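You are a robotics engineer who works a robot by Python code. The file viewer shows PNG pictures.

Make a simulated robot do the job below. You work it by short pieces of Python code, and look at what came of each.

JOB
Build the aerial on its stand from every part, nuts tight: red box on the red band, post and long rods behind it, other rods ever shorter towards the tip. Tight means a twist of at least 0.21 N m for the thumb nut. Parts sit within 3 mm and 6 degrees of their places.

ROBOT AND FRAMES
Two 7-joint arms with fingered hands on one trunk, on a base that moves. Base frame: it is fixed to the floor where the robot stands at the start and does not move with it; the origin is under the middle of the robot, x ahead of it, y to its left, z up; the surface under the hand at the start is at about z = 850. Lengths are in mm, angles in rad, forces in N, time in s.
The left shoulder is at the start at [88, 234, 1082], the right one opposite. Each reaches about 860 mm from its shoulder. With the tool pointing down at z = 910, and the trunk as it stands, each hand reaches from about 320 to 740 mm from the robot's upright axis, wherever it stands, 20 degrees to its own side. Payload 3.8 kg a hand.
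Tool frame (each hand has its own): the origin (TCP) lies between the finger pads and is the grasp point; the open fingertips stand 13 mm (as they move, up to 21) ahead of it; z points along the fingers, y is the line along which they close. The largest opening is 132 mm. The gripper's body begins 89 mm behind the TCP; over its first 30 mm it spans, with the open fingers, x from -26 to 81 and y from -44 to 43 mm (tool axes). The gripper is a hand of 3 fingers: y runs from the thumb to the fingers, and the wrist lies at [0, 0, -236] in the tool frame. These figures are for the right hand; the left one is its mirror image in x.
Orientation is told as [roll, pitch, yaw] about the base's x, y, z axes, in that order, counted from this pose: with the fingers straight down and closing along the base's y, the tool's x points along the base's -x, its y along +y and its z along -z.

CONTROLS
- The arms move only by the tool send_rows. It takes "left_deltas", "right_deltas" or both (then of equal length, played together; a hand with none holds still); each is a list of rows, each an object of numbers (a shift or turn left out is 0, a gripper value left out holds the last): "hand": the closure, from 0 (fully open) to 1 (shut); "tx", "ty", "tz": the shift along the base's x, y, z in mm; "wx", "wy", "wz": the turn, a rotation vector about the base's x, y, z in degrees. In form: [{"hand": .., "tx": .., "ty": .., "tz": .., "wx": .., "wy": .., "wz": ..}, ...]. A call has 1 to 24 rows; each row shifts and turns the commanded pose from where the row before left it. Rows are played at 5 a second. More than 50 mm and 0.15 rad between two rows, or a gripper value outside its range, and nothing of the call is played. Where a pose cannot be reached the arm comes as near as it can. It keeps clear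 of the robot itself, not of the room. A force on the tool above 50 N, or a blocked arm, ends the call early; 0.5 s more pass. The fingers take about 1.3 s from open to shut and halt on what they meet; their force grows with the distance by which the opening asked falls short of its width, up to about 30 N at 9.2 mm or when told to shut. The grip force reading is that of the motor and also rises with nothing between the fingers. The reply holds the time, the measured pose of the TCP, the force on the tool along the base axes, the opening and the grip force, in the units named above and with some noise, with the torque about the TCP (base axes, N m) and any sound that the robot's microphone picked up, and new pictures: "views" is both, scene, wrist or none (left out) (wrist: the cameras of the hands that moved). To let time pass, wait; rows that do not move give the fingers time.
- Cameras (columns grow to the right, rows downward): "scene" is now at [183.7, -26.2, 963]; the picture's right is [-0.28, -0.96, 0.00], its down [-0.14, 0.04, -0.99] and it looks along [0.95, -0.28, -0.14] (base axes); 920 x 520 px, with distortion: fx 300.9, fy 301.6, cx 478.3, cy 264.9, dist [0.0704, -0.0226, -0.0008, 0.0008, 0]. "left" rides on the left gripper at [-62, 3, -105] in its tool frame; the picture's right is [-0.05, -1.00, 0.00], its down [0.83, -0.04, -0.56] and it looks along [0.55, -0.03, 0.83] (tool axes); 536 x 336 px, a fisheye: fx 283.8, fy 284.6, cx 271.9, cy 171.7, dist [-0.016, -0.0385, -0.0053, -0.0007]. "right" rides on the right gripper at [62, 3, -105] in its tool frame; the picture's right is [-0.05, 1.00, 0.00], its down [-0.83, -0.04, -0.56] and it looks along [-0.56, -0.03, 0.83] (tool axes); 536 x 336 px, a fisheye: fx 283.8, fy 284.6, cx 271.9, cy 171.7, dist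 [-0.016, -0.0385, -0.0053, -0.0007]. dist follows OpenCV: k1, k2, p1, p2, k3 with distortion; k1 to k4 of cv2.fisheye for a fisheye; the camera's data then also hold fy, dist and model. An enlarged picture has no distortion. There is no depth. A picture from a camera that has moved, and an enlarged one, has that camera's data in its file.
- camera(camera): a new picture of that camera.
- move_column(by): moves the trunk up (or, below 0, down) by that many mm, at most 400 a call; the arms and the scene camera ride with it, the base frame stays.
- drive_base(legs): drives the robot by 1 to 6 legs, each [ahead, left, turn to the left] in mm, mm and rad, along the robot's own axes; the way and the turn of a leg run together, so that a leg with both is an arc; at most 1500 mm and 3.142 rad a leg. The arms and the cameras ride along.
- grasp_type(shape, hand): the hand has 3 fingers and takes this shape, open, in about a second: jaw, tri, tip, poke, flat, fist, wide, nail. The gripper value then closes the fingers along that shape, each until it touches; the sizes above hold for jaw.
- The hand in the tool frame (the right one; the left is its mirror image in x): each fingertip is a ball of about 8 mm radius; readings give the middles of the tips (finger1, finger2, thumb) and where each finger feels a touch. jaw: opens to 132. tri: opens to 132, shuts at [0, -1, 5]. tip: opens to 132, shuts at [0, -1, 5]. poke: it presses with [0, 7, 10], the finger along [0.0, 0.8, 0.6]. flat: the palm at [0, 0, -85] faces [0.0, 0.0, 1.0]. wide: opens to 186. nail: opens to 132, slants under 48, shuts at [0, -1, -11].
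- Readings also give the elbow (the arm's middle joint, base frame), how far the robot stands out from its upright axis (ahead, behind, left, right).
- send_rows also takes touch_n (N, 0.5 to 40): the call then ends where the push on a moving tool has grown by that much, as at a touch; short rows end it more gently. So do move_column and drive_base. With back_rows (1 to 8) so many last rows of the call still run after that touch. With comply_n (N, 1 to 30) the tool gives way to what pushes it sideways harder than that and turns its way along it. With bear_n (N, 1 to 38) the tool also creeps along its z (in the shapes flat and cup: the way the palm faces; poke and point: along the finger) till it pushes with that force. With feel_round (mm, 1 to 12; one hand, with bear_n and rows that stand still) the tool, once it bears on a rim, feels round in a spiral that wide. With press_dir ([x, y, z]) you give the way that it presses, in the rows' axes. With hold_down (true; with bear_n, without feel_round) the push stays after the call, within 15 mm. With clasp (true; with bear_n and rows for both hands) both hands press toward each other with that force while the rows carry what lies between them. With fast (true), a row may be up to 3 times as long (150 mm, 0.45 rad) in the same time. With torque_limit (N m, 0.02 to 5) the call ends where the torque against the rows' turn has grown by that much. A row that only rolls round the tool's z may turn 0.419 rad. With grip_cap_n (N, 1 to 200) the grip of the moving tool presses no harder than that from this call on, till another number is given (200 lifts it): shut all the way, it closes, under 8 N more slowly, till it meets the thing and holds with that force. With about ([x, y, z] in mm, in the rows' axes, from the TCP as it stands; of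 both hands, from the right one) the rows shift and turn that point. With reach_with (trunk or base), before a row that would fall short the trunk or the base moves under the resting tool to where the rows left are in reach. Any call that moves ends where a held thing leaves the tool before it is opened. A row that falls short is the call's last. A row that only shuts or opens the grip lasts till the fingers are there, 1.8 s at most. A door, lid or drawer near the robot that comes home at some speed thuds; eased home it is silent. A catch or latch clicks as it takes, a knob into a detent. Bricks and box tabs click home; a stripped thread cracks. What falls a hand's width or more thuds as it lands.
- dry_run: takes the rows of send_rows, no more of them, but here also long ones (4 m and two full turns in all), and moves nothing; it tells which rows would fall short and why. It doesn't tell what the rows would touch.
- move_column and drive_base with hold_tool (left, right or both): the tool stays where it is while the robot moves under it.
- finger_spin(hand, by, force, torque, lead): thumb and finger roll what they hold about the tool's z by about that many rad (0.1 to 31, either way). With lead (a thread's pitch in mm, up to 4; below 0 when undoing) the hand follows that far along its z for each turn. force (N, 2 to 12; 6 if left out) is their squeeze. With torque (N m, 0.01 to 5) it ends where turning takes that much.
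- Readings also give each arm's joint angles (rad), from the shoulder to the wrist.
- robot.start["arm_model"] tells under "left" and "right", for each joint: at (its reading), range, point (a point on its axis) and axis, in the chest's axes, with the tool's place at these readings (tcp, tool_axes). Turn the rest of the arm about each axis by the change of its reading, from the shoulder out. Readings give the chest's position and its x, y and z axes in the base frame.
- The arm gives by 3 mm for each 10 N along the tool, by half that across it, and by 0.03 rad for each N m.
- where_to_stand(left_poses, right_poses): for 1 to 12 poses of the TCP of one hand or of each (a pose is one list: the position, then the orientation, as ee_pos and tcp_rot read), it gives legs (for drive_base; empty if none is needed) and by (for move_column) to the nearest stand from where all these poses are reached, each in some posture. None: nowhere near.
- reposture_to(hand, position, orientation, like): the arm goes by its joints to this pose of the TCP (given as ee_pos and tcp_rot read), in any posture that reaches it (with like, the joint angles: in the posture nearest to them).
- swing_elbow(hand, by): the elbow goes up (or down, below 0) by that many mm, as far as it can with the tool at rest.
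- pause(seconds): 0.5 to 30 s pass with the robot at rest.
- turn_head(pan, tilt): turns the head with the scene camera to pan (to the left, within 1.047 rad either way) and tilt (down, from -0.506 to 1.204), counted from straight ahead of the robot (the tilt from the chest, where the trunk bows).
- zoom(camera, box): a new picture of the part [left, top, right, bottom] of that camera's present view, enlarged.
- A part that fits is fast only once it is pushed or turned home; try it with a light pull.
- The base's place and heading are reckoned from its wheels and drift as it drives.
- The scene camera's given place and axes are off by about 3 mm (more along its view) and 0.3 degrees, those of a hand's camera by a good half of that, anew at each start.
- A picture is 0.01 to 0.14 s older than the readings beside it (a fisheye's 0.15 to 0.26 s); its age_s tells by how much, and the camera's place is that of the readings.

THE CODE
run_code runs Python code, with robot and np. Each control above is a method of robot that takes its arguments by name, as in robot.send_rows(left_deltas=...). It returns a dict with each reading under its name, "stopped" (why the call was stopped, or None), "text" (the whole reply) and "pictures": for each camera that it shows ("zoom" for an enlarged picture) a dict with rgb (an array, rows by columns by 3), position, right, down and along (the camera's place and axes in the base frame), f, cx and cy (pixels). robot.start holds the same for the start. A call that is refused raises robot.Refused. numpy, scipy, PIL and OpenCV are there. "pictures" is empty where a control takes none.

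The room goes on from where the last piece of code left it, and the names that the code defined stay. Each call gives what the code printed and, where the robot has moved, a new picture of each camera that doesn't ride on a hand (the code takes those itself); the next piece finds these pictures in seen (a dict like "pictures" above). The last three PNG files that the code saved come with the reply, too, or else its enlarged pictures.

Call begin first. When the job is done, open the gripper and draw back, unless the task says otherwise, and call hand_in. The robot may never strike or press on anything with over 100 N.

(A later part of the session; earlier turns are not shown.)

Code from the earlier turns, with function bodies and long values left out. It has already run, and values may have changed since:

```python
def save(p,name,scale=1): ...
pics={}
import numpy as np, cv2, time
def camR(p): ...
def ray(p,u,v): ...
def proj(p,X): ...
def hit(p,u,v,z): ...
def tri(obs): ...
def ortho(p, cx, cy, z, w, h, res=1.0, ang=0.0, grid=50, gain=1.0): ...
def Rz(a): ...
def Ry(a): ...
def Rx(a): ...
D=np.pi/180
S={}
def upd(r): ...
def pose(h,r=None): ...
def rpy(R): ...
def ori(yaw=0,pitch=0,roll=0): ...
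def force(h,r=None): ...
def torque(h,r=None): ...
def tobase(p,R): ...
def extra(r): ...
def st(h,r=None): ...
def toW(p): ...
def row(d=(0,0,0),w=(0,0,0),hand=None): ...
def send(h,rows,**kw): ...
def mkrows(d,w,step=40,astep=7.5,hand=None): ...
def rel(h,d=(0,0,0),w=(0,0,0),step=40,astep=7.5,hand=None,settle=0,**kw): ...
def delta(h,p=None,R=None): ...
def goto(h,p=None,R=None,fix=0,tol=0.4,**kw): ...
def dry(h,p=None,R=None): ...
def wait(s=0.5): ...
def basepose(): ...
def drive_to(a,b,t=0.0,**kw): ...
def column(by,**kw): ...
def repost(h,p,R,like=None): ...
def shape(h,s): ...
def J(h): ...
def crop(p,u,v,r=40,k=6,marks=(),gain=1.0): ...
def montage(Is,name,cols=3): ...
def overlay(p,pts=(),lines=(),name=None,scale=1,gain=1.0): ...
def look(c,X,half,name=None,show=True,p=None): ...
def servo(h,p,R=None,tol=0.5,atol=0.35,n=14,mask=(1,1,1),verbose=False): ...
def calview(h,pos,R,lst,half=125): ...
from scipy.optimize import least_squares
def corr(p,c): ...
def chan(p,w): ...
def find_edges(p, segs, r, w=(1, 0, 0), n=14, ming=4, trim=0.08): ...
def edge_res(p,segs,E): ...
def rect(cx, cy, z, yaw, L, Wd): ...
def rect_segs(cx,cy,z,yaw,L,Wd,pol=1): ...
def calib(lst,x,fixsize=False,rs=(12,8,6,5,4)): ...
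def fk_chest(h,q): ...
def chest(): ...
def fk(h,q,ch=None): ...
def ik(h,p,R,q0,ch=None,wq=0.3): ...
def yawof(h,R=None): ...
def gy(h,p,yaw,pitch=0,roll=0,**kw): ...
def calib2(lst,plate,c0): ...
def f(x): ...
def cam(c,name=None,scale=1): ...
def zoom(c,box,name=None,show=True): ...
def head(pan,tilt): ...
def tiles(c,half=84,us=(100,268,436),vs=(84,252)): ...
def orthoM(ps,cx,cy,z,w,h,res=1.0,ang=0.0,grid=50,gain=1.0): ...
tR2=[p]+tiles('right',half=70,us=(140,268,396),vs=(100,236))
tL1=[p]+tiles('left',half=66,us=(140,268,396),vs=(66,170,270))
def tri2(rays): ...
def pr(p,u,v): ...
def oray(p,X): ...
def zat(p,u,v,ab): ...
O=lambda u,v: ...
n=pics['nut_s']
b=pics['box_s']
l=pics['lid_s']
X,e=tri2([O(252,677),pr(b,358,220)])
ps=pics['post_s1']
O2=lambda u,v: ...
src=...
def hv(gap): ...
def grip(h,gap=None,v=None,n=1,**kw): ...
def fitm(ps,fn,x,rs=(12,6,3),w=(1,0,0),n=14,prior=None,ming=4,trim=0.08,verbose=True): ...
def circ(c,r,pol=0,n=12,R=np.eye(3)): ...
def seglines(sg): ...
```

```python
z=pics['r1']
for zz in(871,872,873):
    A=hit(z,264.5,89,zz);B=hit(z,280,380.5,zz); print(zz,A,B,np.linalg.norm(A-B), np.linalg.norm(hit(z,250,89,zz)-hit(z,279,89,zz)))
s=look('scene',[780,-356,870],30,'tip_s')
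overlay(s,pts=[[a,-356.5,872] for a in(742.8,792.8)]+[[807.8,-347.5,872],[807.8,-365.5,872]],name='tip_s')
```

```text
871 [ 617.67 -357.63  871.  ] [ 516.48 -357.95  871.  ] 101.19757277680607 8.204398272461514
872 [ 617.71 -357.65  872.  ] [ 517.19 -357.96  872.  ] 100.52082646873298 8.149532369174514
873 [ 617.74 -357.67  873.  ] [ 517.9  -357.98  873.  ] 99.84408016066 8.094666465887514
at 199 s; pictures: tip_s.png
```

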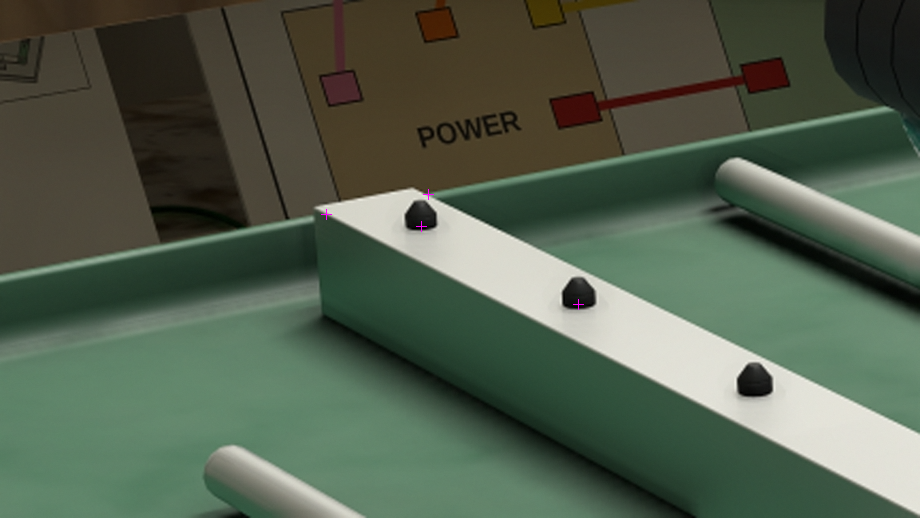

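```python
T=np.array([562.6,-357.8,870.5])
goto('right',T+[0,0,18],ori(180),step=20); servo('right',T+[0,0,18],ori(180),tol=0.8)
r=goto('right',T,None,step=5,touch_n=4); servo('right',T,ori(180),tol=0.8,verbose=True); st('right')
r=grip('right',v=1,n=3); st('right'); print(r['text'])
z=look('right',[570,-356.5,872],150,'r1')
```

```text
servo 7 [0.26 0.27 0.1 ] [0.06 0.17 0.23]
right p [ 562.34 -358.07  870.4 ] rpy [  0.06   0.17 179.77] F [ 0.07 -0.19  0.6 ] T [0.01 0.04 0.02] gap 35.3 gf 0.0 | None right joints allow a turn about the tool's z of: [4.538, -1.745]
right p [ 562.37 -358.16  870.1 ] rpy [  0.06   0.17 179.77] F [-0.63 -0.01  0.3 ] T [-0.01  0.01  0.03] gap 11.9 gf 30.1 | None left_mean force: [-0.07, -0.19, -0.15] | right_mean force: [0.06, 0.02, 0.05] | right_touch: [[11.7, 10.1, 5.2], [-12.7, 10.6, 5.1], [-0.3, -8.0, 4.4]] | right joints allow a turn about the tool's z of: [4.538, -1.745]
time_s: 206.8
left_ee_pos: [521.0, 218.3, 1059.9]
left_tcp_rot: [0.0, -0.005, -0.336]
left_contact_force: [0.5, -0.1, 0.1]
left_mean force: [-0.07, -0.19, -0.15]
left_ft_torque: [-0.03, 0.01, 0.0]
left_finger_gap: 131.8
left_finger_force: 0.0
left_shape: jaw
left_fingertips: [[-12.6, 74.3, 5.1], [11.3, 74.2, 5.1], [0.4, -75.5, 4.2]]
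left_joint angles: [1.738, 1.606, -1.464, 1.827, -1.276, 1.545, -0.988]
left_elbow: [317.0, 440.1, 1294.2]
right_ee_pos: [411.0, -525.0, 870.1]
right_tcp_rot: [0.001, 0.003, 2.798]
right_contact_force: [-0.6, 0.2, 0.3]
right_mean force: [0.06, 0.02, 0.05]
right_ft_torque: [-0.01, 0.01, 0.03]
right_finger_gap: 11.9
right_finger_force: 30.1
right_shape: jaw
right_fingertips: [[12.0, 14.8, 4.6], [-12.0, 14.8, 4.5], [-0.1, -14.0, 4.5]]
right_touch: [[11.7, 10.1, 5.2], [-12.7, 10.6, 5.1], [-0.3, -8.0, 4.4]]
right_joint angles: [1.499, 1.035, -1.614, 1.124, -1.344, 1.229, -1.21]
right_elbow: [128.2, -498.1, 1198.2]
right joints allow a turn about the tool's z of: [4.538, -1.745]
trunk travel left (down, up): [-480.0, 2.0]
robot x, y, heading: [0.3, 2.2, -0.338]
stands out: [650.0, 280.0, 594.0, 502.0]
chest position: [-15.0, 6.1, 1180.7]
chest axes: [[0.9343, -0.3314, -0.1313], [0.3343, 0.9425, 0.0], [0.1237, -0.0439, 0.9913]]
head pan, tilt: [-0.649, 0.398]
at 207 s; pictures: scene, r1.png
```

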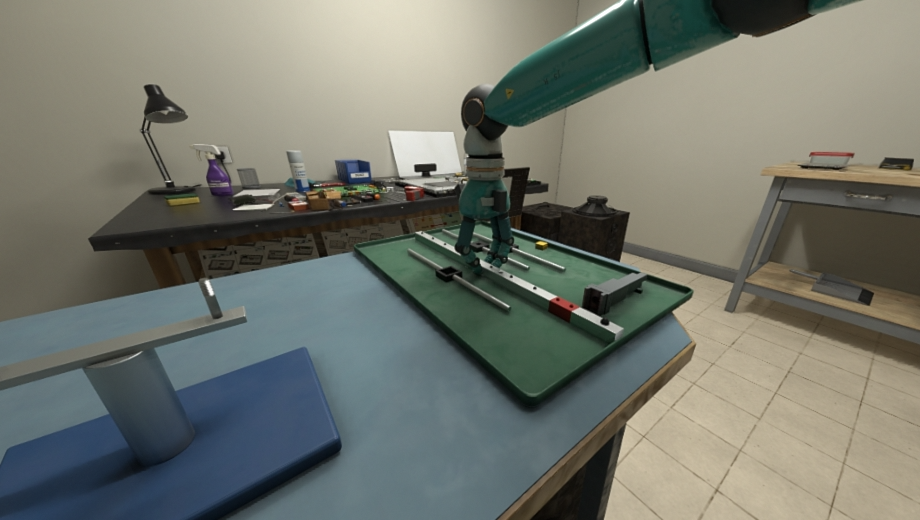

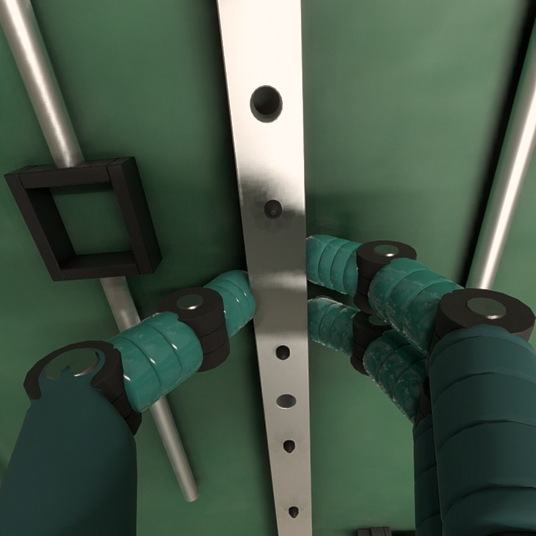

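```python
rel('right',(0,0,12),step=3); wait(1); st('right')
rel('right',(0,0,40),step=8); wait(1); st('right'); print(S.get('right_touch'))
z=look('right',pose('right')[0]+[8,0,2],150,'r1')
s=look('scene',[500,-356,915],190,'s1')
```

```text
right p [ 562.07 -357.32  882.6 ] rpy [  0.06   0.17 179.77] F [-0.38 -0.13 -0.8 ] T [ 0.02 -0.    0.  ] gap 11.9 gf 30.3 | None left_mean force: [0.1, 0.0, 0.09] | right_mean force: [-0.14, -0.12, -1.35] | right_touch: [[10.1, 9.5, 4.8], [-12.7, 10.2, 4.9], [-0.4, -8.2, 4.2]]
right p [ 560.82 -357.65  923.8 ] rpy [  0.06   0.17 179.77] F [ 0.1  -0.28 -0.8 ] T [-0.01 -0.    0.01] gap 11.8 gf 30.0 | None left_mean force: [0.02, 0.07, -0.2] | right_mean force: [-0.17, 0.16, -0.66] | right_touch: [[10.8, 10.6, 5.0], [-11.9, 10.2, 4.6], [0.5, -8.2, 3.6]]
[[10.8, 10.6, 5.0], [-11.9, 10.2, 4.6], [0.5, -8.2, 3.6]]
at 211 s; pictures: scene, r1.png, s1.png
```

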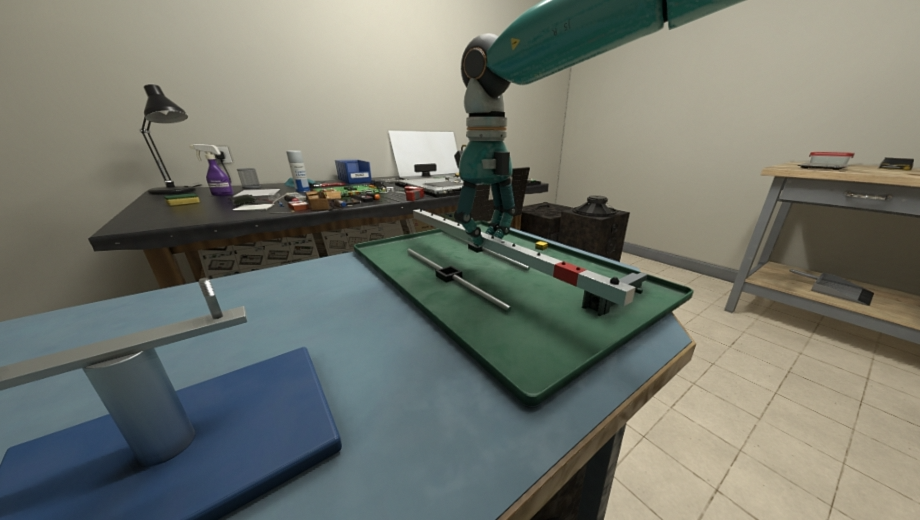

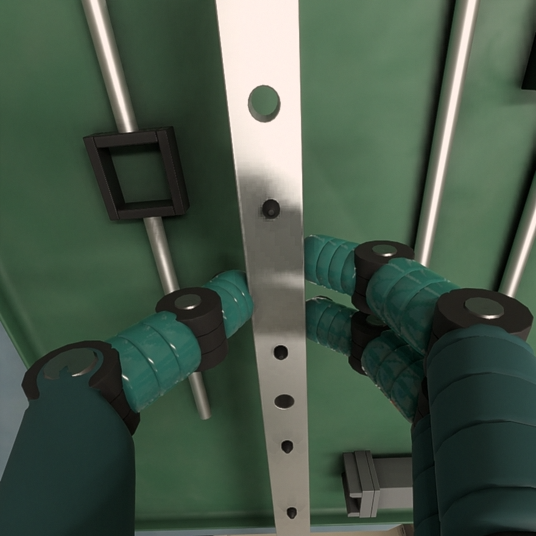

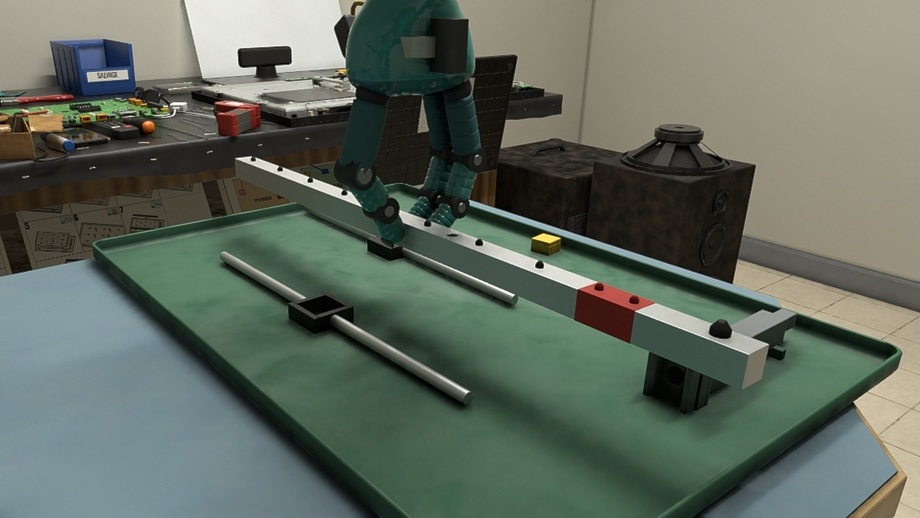

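```python
gy('left',[420,480,1090],0,0)
gy('right',[550,-330,1035],180,step=25)
gy('right',[500,-200,1035],270,step=20,astep=5)
gy('right',[444.7,24.6,1035],270,step=25)
head(0,0.25)
gy('right',[444.7,24.6,1015],270,step=10); servo('right',[444.7,24.6,1015],ori(270),tol=0.8,verbose=True); wait(0.5); st('right'); print(J('right'))
z=look('right',pose('right')[0]+[0,8,2],150,'r1')
s=look('scene',[445,30,990],150,'s1')
```

```text
servo 7 [0.22 0.61 0.1 ] [ 0.06  0.06 -0.07]
right p [ 444.58   24.02 1014.5 ] rpy [  0.06  -0.06 -89.93] F [-0.5  -0.39 -0.7 ] T [ 0.04 -0.01  0.04] gap 11.6 gf 30.1 | None left_mean force: [-0.15, 0.08, -0.08] | right_mean force: [0.28, -0.2, -1.17] | right_touch: [[11.0, 9.0, 4.7], [-11.9, 9.0, 5.4], [-0.5, -8.7, 4.3]]
[ 1.89  0.55 -1.44  1.5  -1.32  1.47 -1.83]
at 227 s; pictures: scene, r1.png, s1.png
```

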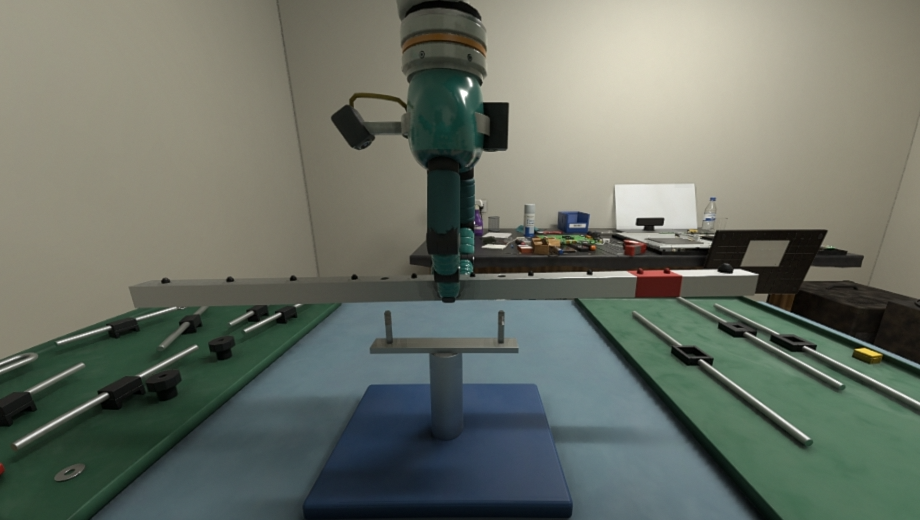

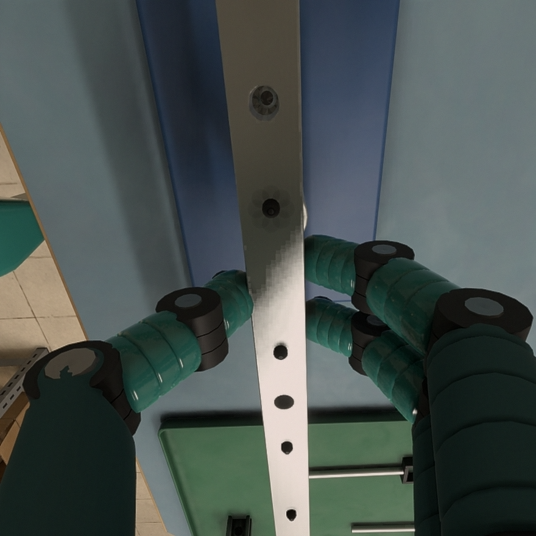

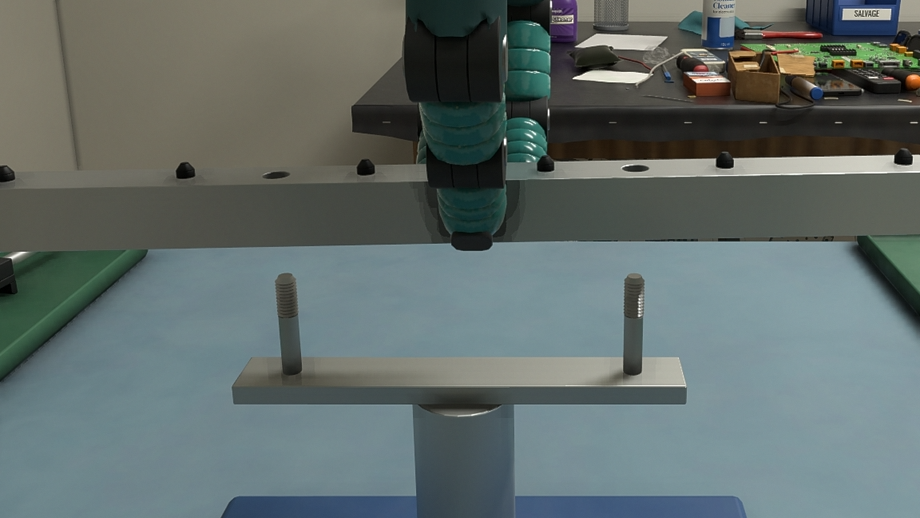

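```python
z=pics['r1'];s=pics['s1']
H1,e=tri([(z,264,103),(s,276,175)]);print(H1,e)
H2,e=tri([(z,284,402),(s,635,169)]);print(H2,e,np.linalg.norm(H1-H2))
def hita(p,u,v,a):
    d=ray(p,u,v); o=np.array(p['position'],float); return o+d*(a-o[0])/d[0]
print(hita(s,286,275,444.9),hita(s,634,276,444.5),hita(s,276,175,444.9),hita(s,635,169,444.5))
print([hita(s,u,v,435.7) for u,v in[(10,188),(900,174),(10,249),(900,237)]])
z2=look('right',H1,45,'r2')
print(z2['position'])
```

```text
[ 445.46   80.08 1015.24] [0.45 0.45]
[ 446.08  -21.13 1017.29] [0.52 0.52] 101.23674766088362
[444.9   78.81 985.55] [444.5 -21.  985.4] [ 444.9    79.43 1015.47] [ 444.5   -20.65 1017.35]
[array([ 435.7 ,  148.35, 1014.57]), array([ 435.7 ,  -91.24, 1018.55]), array([435.7 , 150.89, 997.08]), array([ 435.7 ,  -92.85, 1000.57])]
[ 448.94   87.31 1121.33]
at 227 s; pictures: r2.png
```

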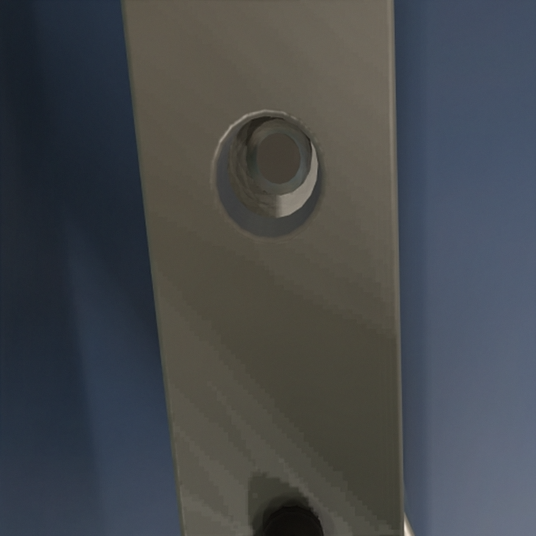

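```python
z2=pics['r2']
print(hit(z2,280,157,985.5),hit(z2,274,168,997.3),hit(z2,268,174,1015.3))
Rb=Rx(0.9*D)@ori(270-0.3)
T=np.array([444.2,23.8,1006])
goto('right',T,Rb,step=3); servo('right',T,Rb,tol=0.5,atol=0.25,verbose=True); wait(0.5); st('right')
z2=look('right',[445,79.5,1006],45,'r2')
z=look('right',pose('right')[0]+[0,8,2],150,'r1')
s=look('scene',[445,30,990],150,'s1')
```

```text
[445.4   80.04 985.5 ] [445.16  79.91 997.3 ] [ 445.25   80.63 1015.3 ]
servo 9 [ 0.16  0.07 -0.2 ] [0.1  0.   0.08]
right p [ 444.08   23.63 1006.1 ] rpy [  0.     0.8  -90.38] F [-0.02 -0.54 -1.3 ] T [ 0.03 -0.02  0.02] gap 11.6 gf 29.7 | None left_mean force: [0.14, -0.06, -0.33] | right_mean force: [-0.11, -0.11, -0.96] | right_touch: [[10.9, 9.1, 5.2], [-12.1, 8.4, 5.5], [0.6, -8.9, 3.9]]
at 233 s; pictures: scene, r2.png, r1.png, s1.png
```

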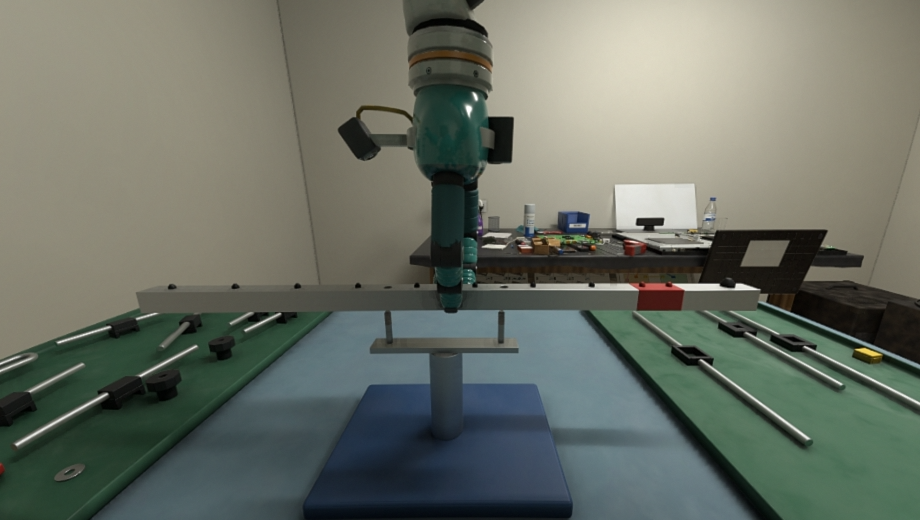

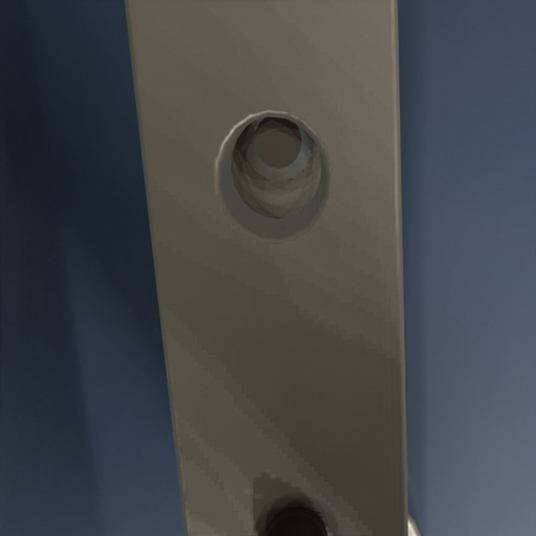

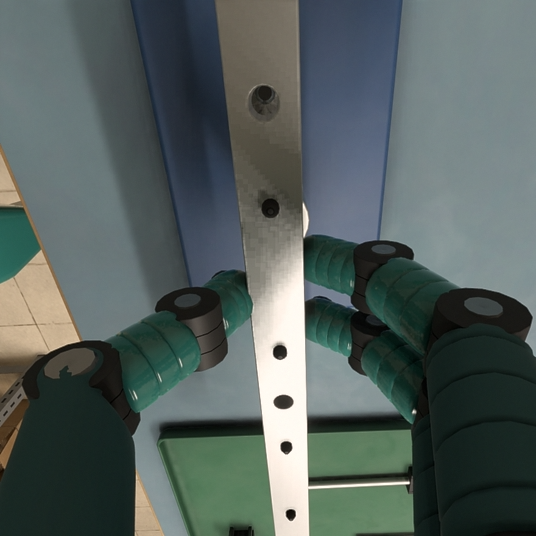

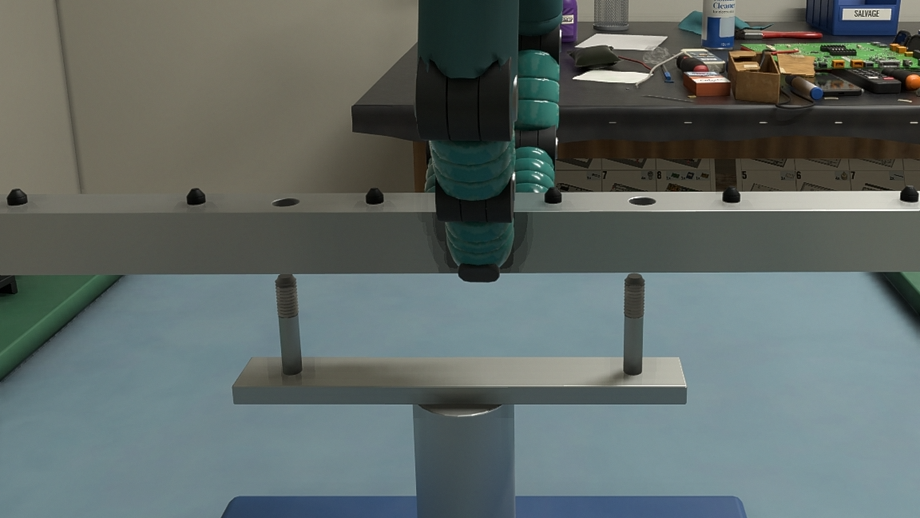

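```python
z2=pics['r2']; s=pics['s1']
print(hit(z2,277,144,985.5),hit(z2,277,168,989),hita(s,286,202,444.7),hita(s,642,201,444.7))
T=np.array([444.1,24.6,1005])
servo('right',T,Rb,tol=0.4,atol=0.3,verbose=True); wait(0.5); st('right')
z2=look('right',[445,79.5,1006],45,'r2')
s=look('scene',[445,30,990],150,'s1')
```

```text
[444.86  80.46 985.5 ] [444.84  78.85 989.  ] [ 444.7    77.15 1007.63] [ 444.7   -22.82 1007.93]
servo 13 [-0.23  0.77 -0.2 ] [0.1  0.   0.08]
right p [ 444.36   23.73 1005.2 ] rpy [  0.     0.8  -90.38] F [ 0.19  0.07 -0.9 ] T [-0.03  0.01 -0.01] gap 11.7 gf 30.2 | None left_mean force: [-0.21, -0.08, -0.13] | right_mean force: [-0.15, -0.22, -1.16] | right_touch: [[11.5, 9.1, 4.9], [-12.0, 8.8, 4.6], [-0.6, -9.0, 4.3]]
at 241 s; pictures: scene, r2.png, s1.png
```

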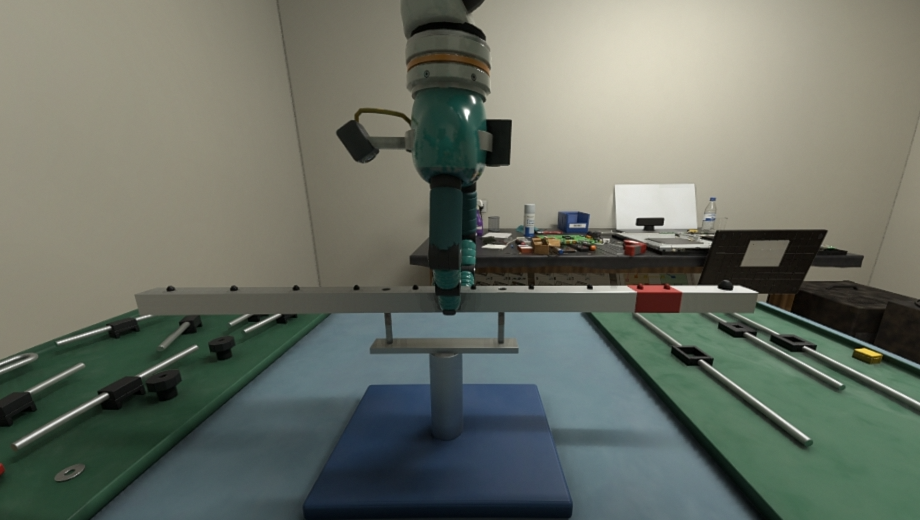

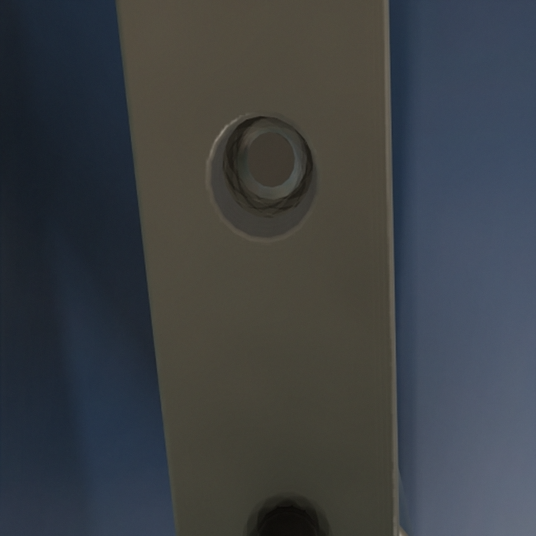

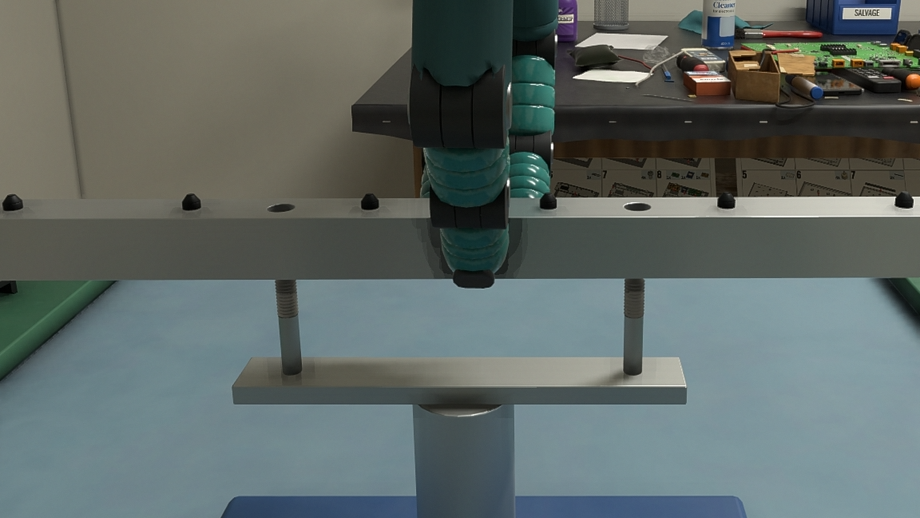

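```python
r=rel('right',(0,0,-36),step=2,touch_n=4); st('right')
wait(0.5); st('right')
s=look('scene',[445,30,975],150,'s1')
```

```text
right p [443.79  23.85 971.5 ] rpy [  0.     0.8  -90.38] F [0.5  0.39 0.3 ] T [ 0.   -0.01  0.03] gap 12.1 gf 30.3 | stopped in row 18 (right hand): the force on the tool changed by as much as was asked; the commanded pose now lies on the row's line, as far along as the tool got right_touch: [[12.2, 9.2, 5.0], [-12.4, 8.6, 4.8], [0.6, -8.8, 4.0]] | right joints allow a turn about the tool's z of: [5.585, -1.222] | stopped in row 18 (right hand): the force on the tool changed by as much as was asked; the commanded pose now lies on the row's line, as far along as the tool got
right p [443.69  24.13 972.5 ] rpy [  0.     0.8  -90.38] F [-0.09 -0.35  0.3 ] T [ 0.   -0.03  0.05] gap 12.1 gf 30.0 | None left_mean force: [-0.14, 0.17, 0.08] | right_mean force: [-0.08, -0.45, 0.38] | right_touch: [[11.5, 8.9, 5.5], [-11.9, 8.5, 5.5], [-0.1, -8.9, 3.8]]
at 246 s; pictures: scene, s1.png
```

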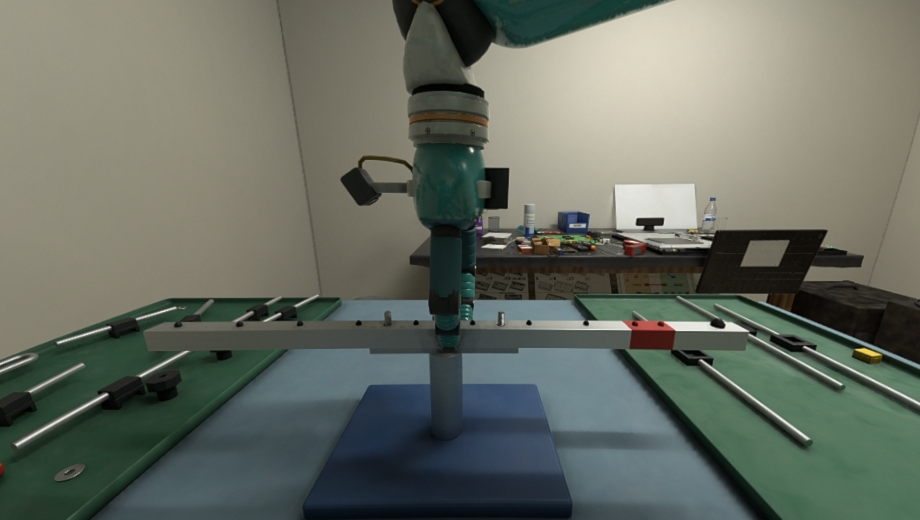

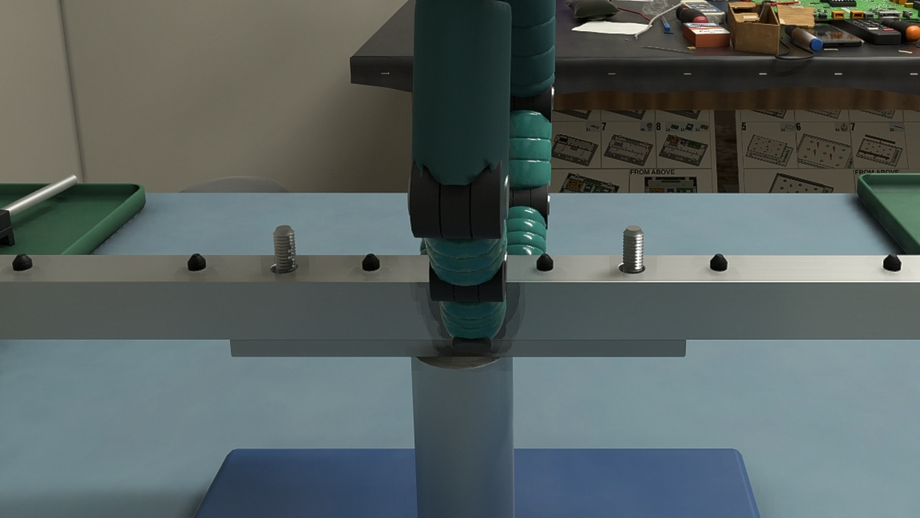

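```python
grip('right',40,n=2); st('right')
rel('right',(0,0,60),step=15); grip('right',110)
gy('right',[470,30,1060],180,30); wait(1)
p=cam('right'); tB=[p]+tiles('right',half=66,us=(70,200,330,460),vs=(160,))
orthoM(tB,445,30,974,360,70,res=0.22,grid=10).save('o1.png')
```

```text
right p [443.59  24.42 972.5 ] rpy [  0.     0.8  -90.38] F [-0.33 -0.86 -0.5 ] T [ 0.01 -0.04 -0.01] gap 40.4 gf 0.0 | None left_mean force: [-0.13, 0.06, -0.13] | right_mean force: [0.1, -0.08, 0.22] | right joints allow a turn about the tool's z of: [5.585, -1.222]
at 254 s; pictures: scene, o1.png
```

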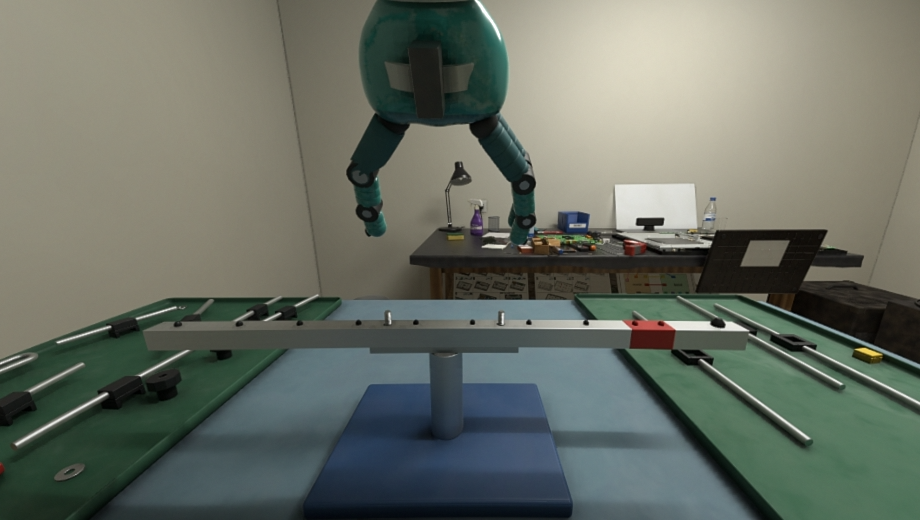

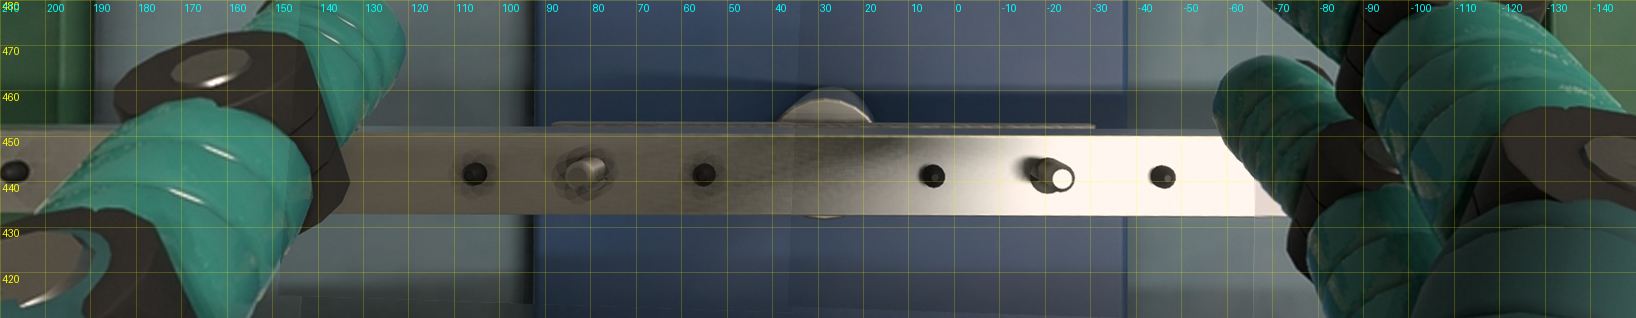

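```python
s_old=pics['s1']; st('right')
s=look('scene',[445,30,975],150,'s2')
print(hita(s_old,284,227,444.9),hita(s_old,633,227,444.5))
print(tB[0]['position'],camR(tB[0]))
overlay(s,pts=[hita(s_old,284,227,444.9),hita(s_old,633,227,444.5),hit(s_old,229,449,862),hit(s_old,743,449,862)],name='s2')
rel('right',(-20,0,0)); wait(1); st('right')
p=cam('right'); tB=[p]+tiles('right',half=66,us=(70,200,330,460),vs=(160,))
I1=orthoM(tB,445,30,974,200,50,res=0.22,grid=10)
rel('right',(20,0,0)); wait(1); st('right')
p=cam('right'); tB=[p]+tiles('right',half=66,us=(70,200,330,460),vs=(160,))
I2=orthoM(tB,445,30,974,200,50,res=0.22,grid=10)
montage([I1,I2],'m',1)
```

```text
right p [ 468.87   27.3  1059.  ] rpy [   0.17   30.48 -179.72] F [ 0.15  0.48 -0.4 ] T [-0.01 -0.   -0.01] gap 109.9 gf 0.1 | None left_mean force: [-0.21, 0.21, 0.18] | right_mean force: [-0.06, -0.03, -0.19]
[444.9   78.87 985.58] [444.5  -20.94 985.74]
[ 468.96   23.06 1182.29] [[-0.04 -1.   -0.03]
 [-1.    0.04  0.06]
 [-0.06  0.03 -1.  ]]
right p [ 449.37   28.16 1061.6 ] rpy [   0.17   30.48 -179.72] F [ 0.04 -0.41  0.2 ] T [ 0.02 -0.02  0.01] gap 109.9 gf 0.0 | None left_mean force: [0.25, 0.2, -0.28] | right_mean force: [-0.12, -0.26, 0.05]
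right p [ 468.9    27.52 1061.5 ] rpy [   0.17   30.48 -179.72] F [-0.6   0.21 -0.4 ] T [0.   0.05 0.01] gap 109.9 gf 0.2 | None left_mean force: [0.11, 0.01, -0.16] | right_mean force: [-0.04, -0.03, -0.1]
at 258 s; pictures: scene, s2.png, m.png
```

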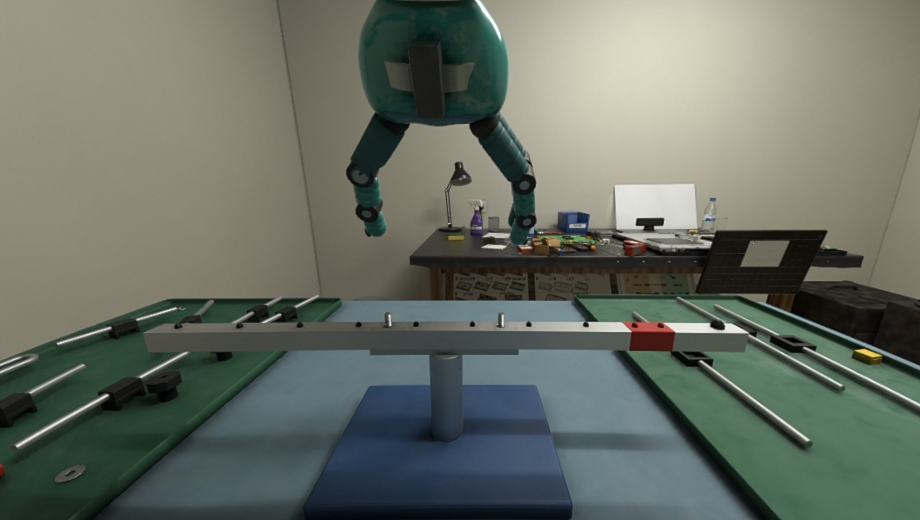

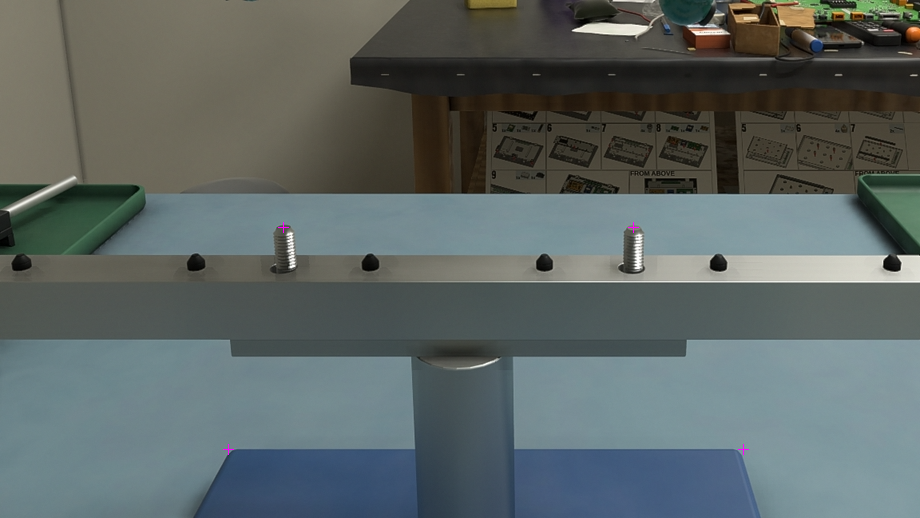

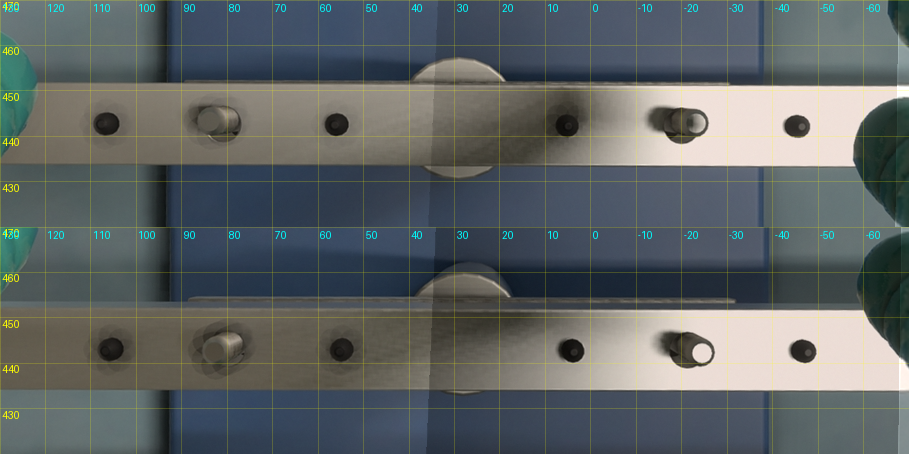

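```python
gy('right',[400,-330,1080],180)
shape('left','nail'); grip('left',28)
W1=np.array([412.6,345.3,855])
head(0.8,0.45)
gy('left',W1+[0,0,100],90); gy('left',W1+[0,0,25],90,step=20); servo('left',W1+[0,0,25],ori(90),tol=1); wait(0.5); st('left'); print(S['left_fingertips'])
z=look('left',W1,75,'l1')
s=look('scene',W1+[0,0,15],60,'s1')
x=fitm([z],lambda x,p:circ([x[0],x[1],855],x[2])+circ([x[0],x[1],855],x[3]),[412.6,345.3,9,3.2],rs=(20,8,3),n=3,w=(1,0,0))
overlay(z,lines=seglines(circ([x[0],x[1],855],x[2])),name='l1')
```

```text
left p [411.92 345.6  880.3 ] rpy [ 0.23 -0.11 90.1 ] F [-0.01  0.63  0.6 ] T [ 0.01 -0.01 -0.01] gap 30.1 gf 0.2 | None left_mean force: [0.02, -0.23, -0.24] | right_mean force: [-0.04, -0.09, 0.13]
[[-11.4, 22.7, -11.4], [11.2, 23.5, -11.0], [-0.1, -22.5, -11.7]]
fit [413.41 345.06   8.81   3.55] res 0.29 n 76
at 274 s; pictures: scene, s1.png, l1.png
```

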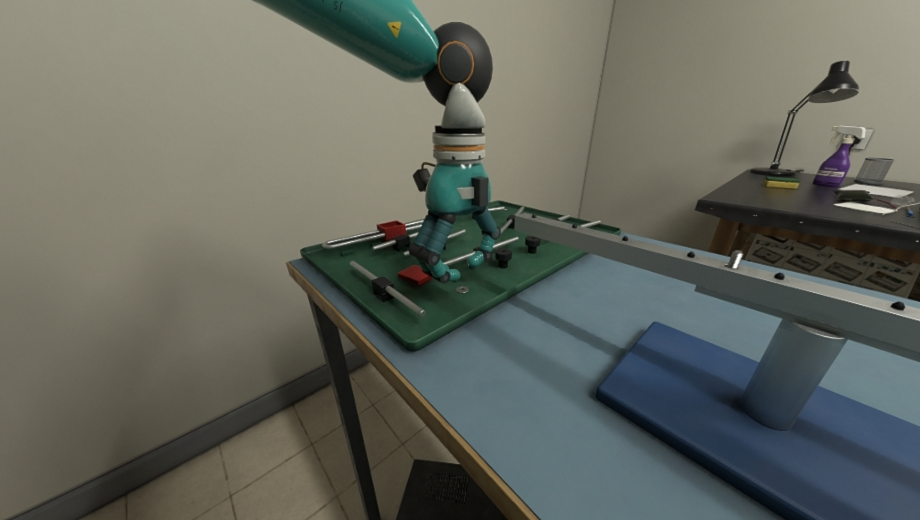

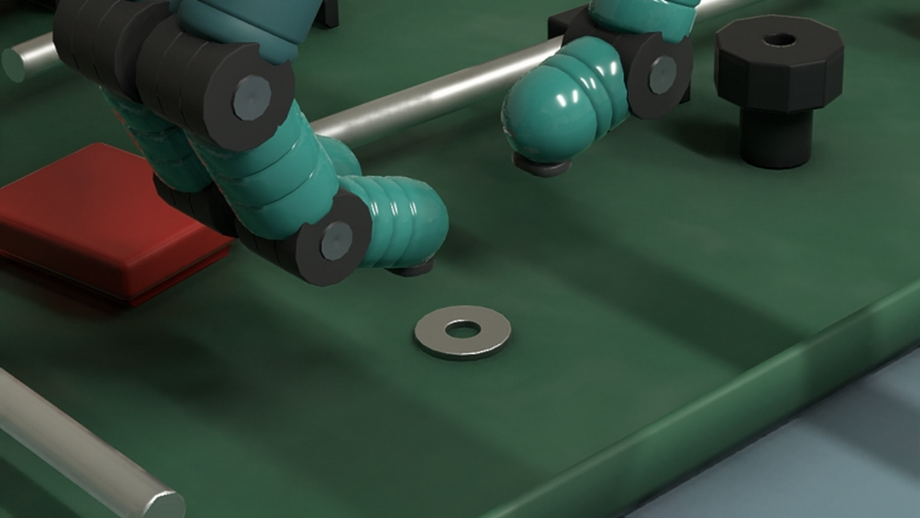

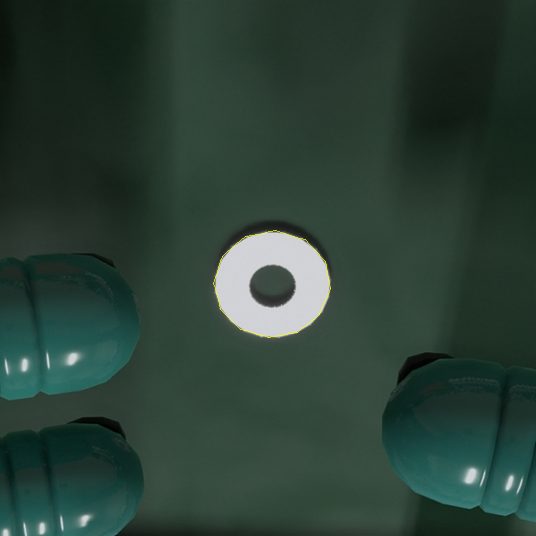

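```python
T=np.array([413.4,345.1,859])
goto('left',T,ori(90),step=6,touch_n=3); servo('left',T,ori(90),tol=0.7,verbose=True); st('left')
r=send('left',[row() for i in range(8)],bear_n=3); st('left')
z=look('left',W1,75,'l1')
s=look('scene',W1+[0,0,15],60,'s1')
```

```text
servo 10 [-0.02  0.13  0.4 ] [0.06 0.06 0.25]
left p [413.42 344.97 858.6 ] rpy [-0.06  0.06 89.75] F [ 0.04 -0.73  0.1 ] T [ 0.   -0.01  0.03] gap 30.1 gf 0.0 | None left joints allow a turn about the tool's z of: [3.665, -2.094]
left p [412.75 345.36 850.8 ] rpy [-0.06  0.06 89.75] F [-1.1  -0.18  2.2 ] T [0.01 0.04 0.02] gap 30.2 gf 0.0 | None left_mean force: [-0.17, -0.04, 0.55] | left_touch: [[-11.6, 18.1, -2.4], [10.9, 17.7, -3.2], -] | right_mean force: [-0.06, 0.02, 0.1] | left joints allow a turn about the tool's z of: [3.665, -2.094]
at 282 s; pictures: scene, l1.png, s1.png
```

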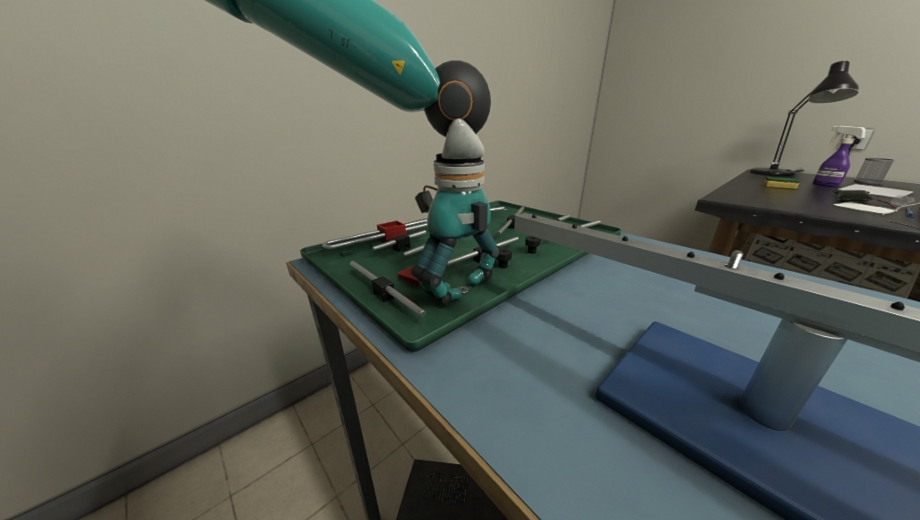

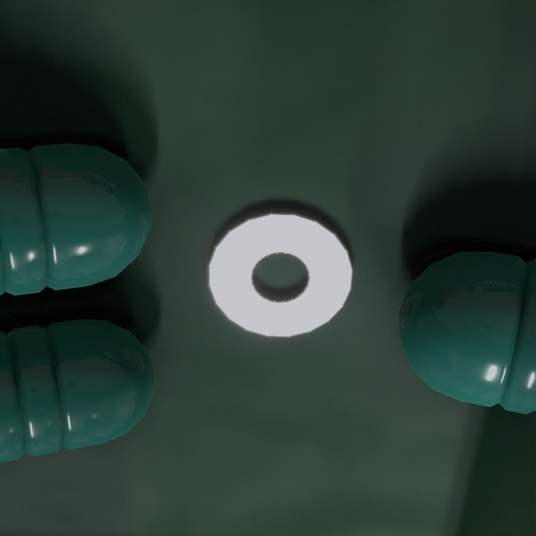

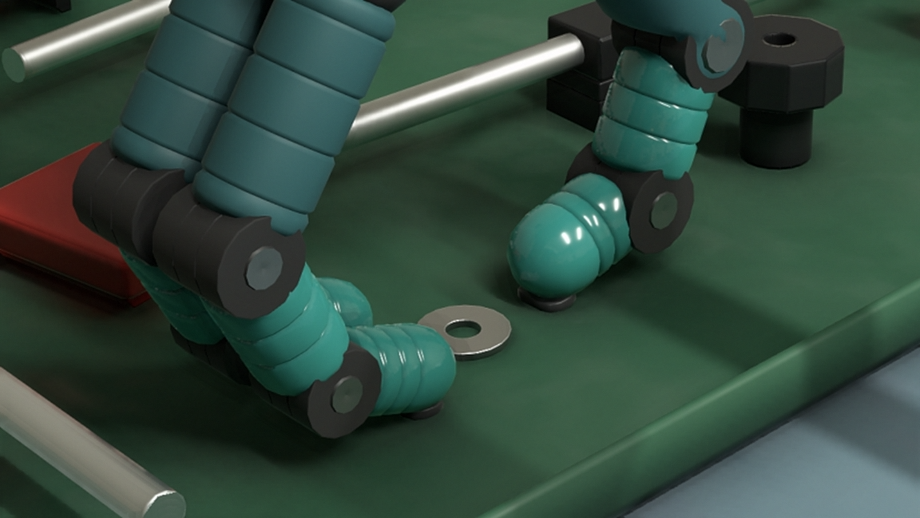

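```python
r=send('left',[row(hand=1)]+[row() for i in range(8)],bear_n=3,grip_cap_n=5); st('left'); print(S['left_fingertips'])
z=look('left',W1,75,'l0')
r=rel('left',(0,0,24),step=8); wait(0.5); st('left'); print(S['left_fingertips'])
z=look('left',pose('left')[0],75,'l1')
s=look('scene',W1+[0,0,15],60,'s1')
```

```text
left p [412.44 345.04 850.6 ] rpy [-0.06  0.06 89.75] F [0.25 0.19 3.1 ] T [-0.02  0.05  0.  ] gap 6.5 gf 4.9 | None left_mean force: [-0.25, 0.21, 3.19] | left_touch: [[-7.6, 6.4, -2.2], [7.7, 5.8, -2.4], [1.8, -9.8, -2.5]] | right_mean force: [-0.11, 0.07, 0.02] | left joints allow a turn about the tool's z of: [3.665, -2.094]
[[-12.5, 9.8, -12.0], [12.4, 8.4, -10.6], [0.2, -14.6, -11.9]]
left p [412.95 346.29 875.3 ] rpy [-0.17  0.06 89.75] F [-0.56 -0.52 -0.4 ] T [ 0.03 -0.01 -0.01] gap 5.6 gf 5.0 | None left_mean force: [-0.61, -0.08, 0.78] | left_touch: [[-6.9, 3.6, -2.2], [6.7, 4.0, -3.5], [2.5, -9.0, -3.2]] | right_mean force: [0.46, -0.13, -0.03]
[[-11.8, 9.6, -9.7], [12.3, 8.9, -10.1], [0.2, -14.6, -11.9]]
at 286 s; pictures: scene, l0.png, l1.png, s1.png
```

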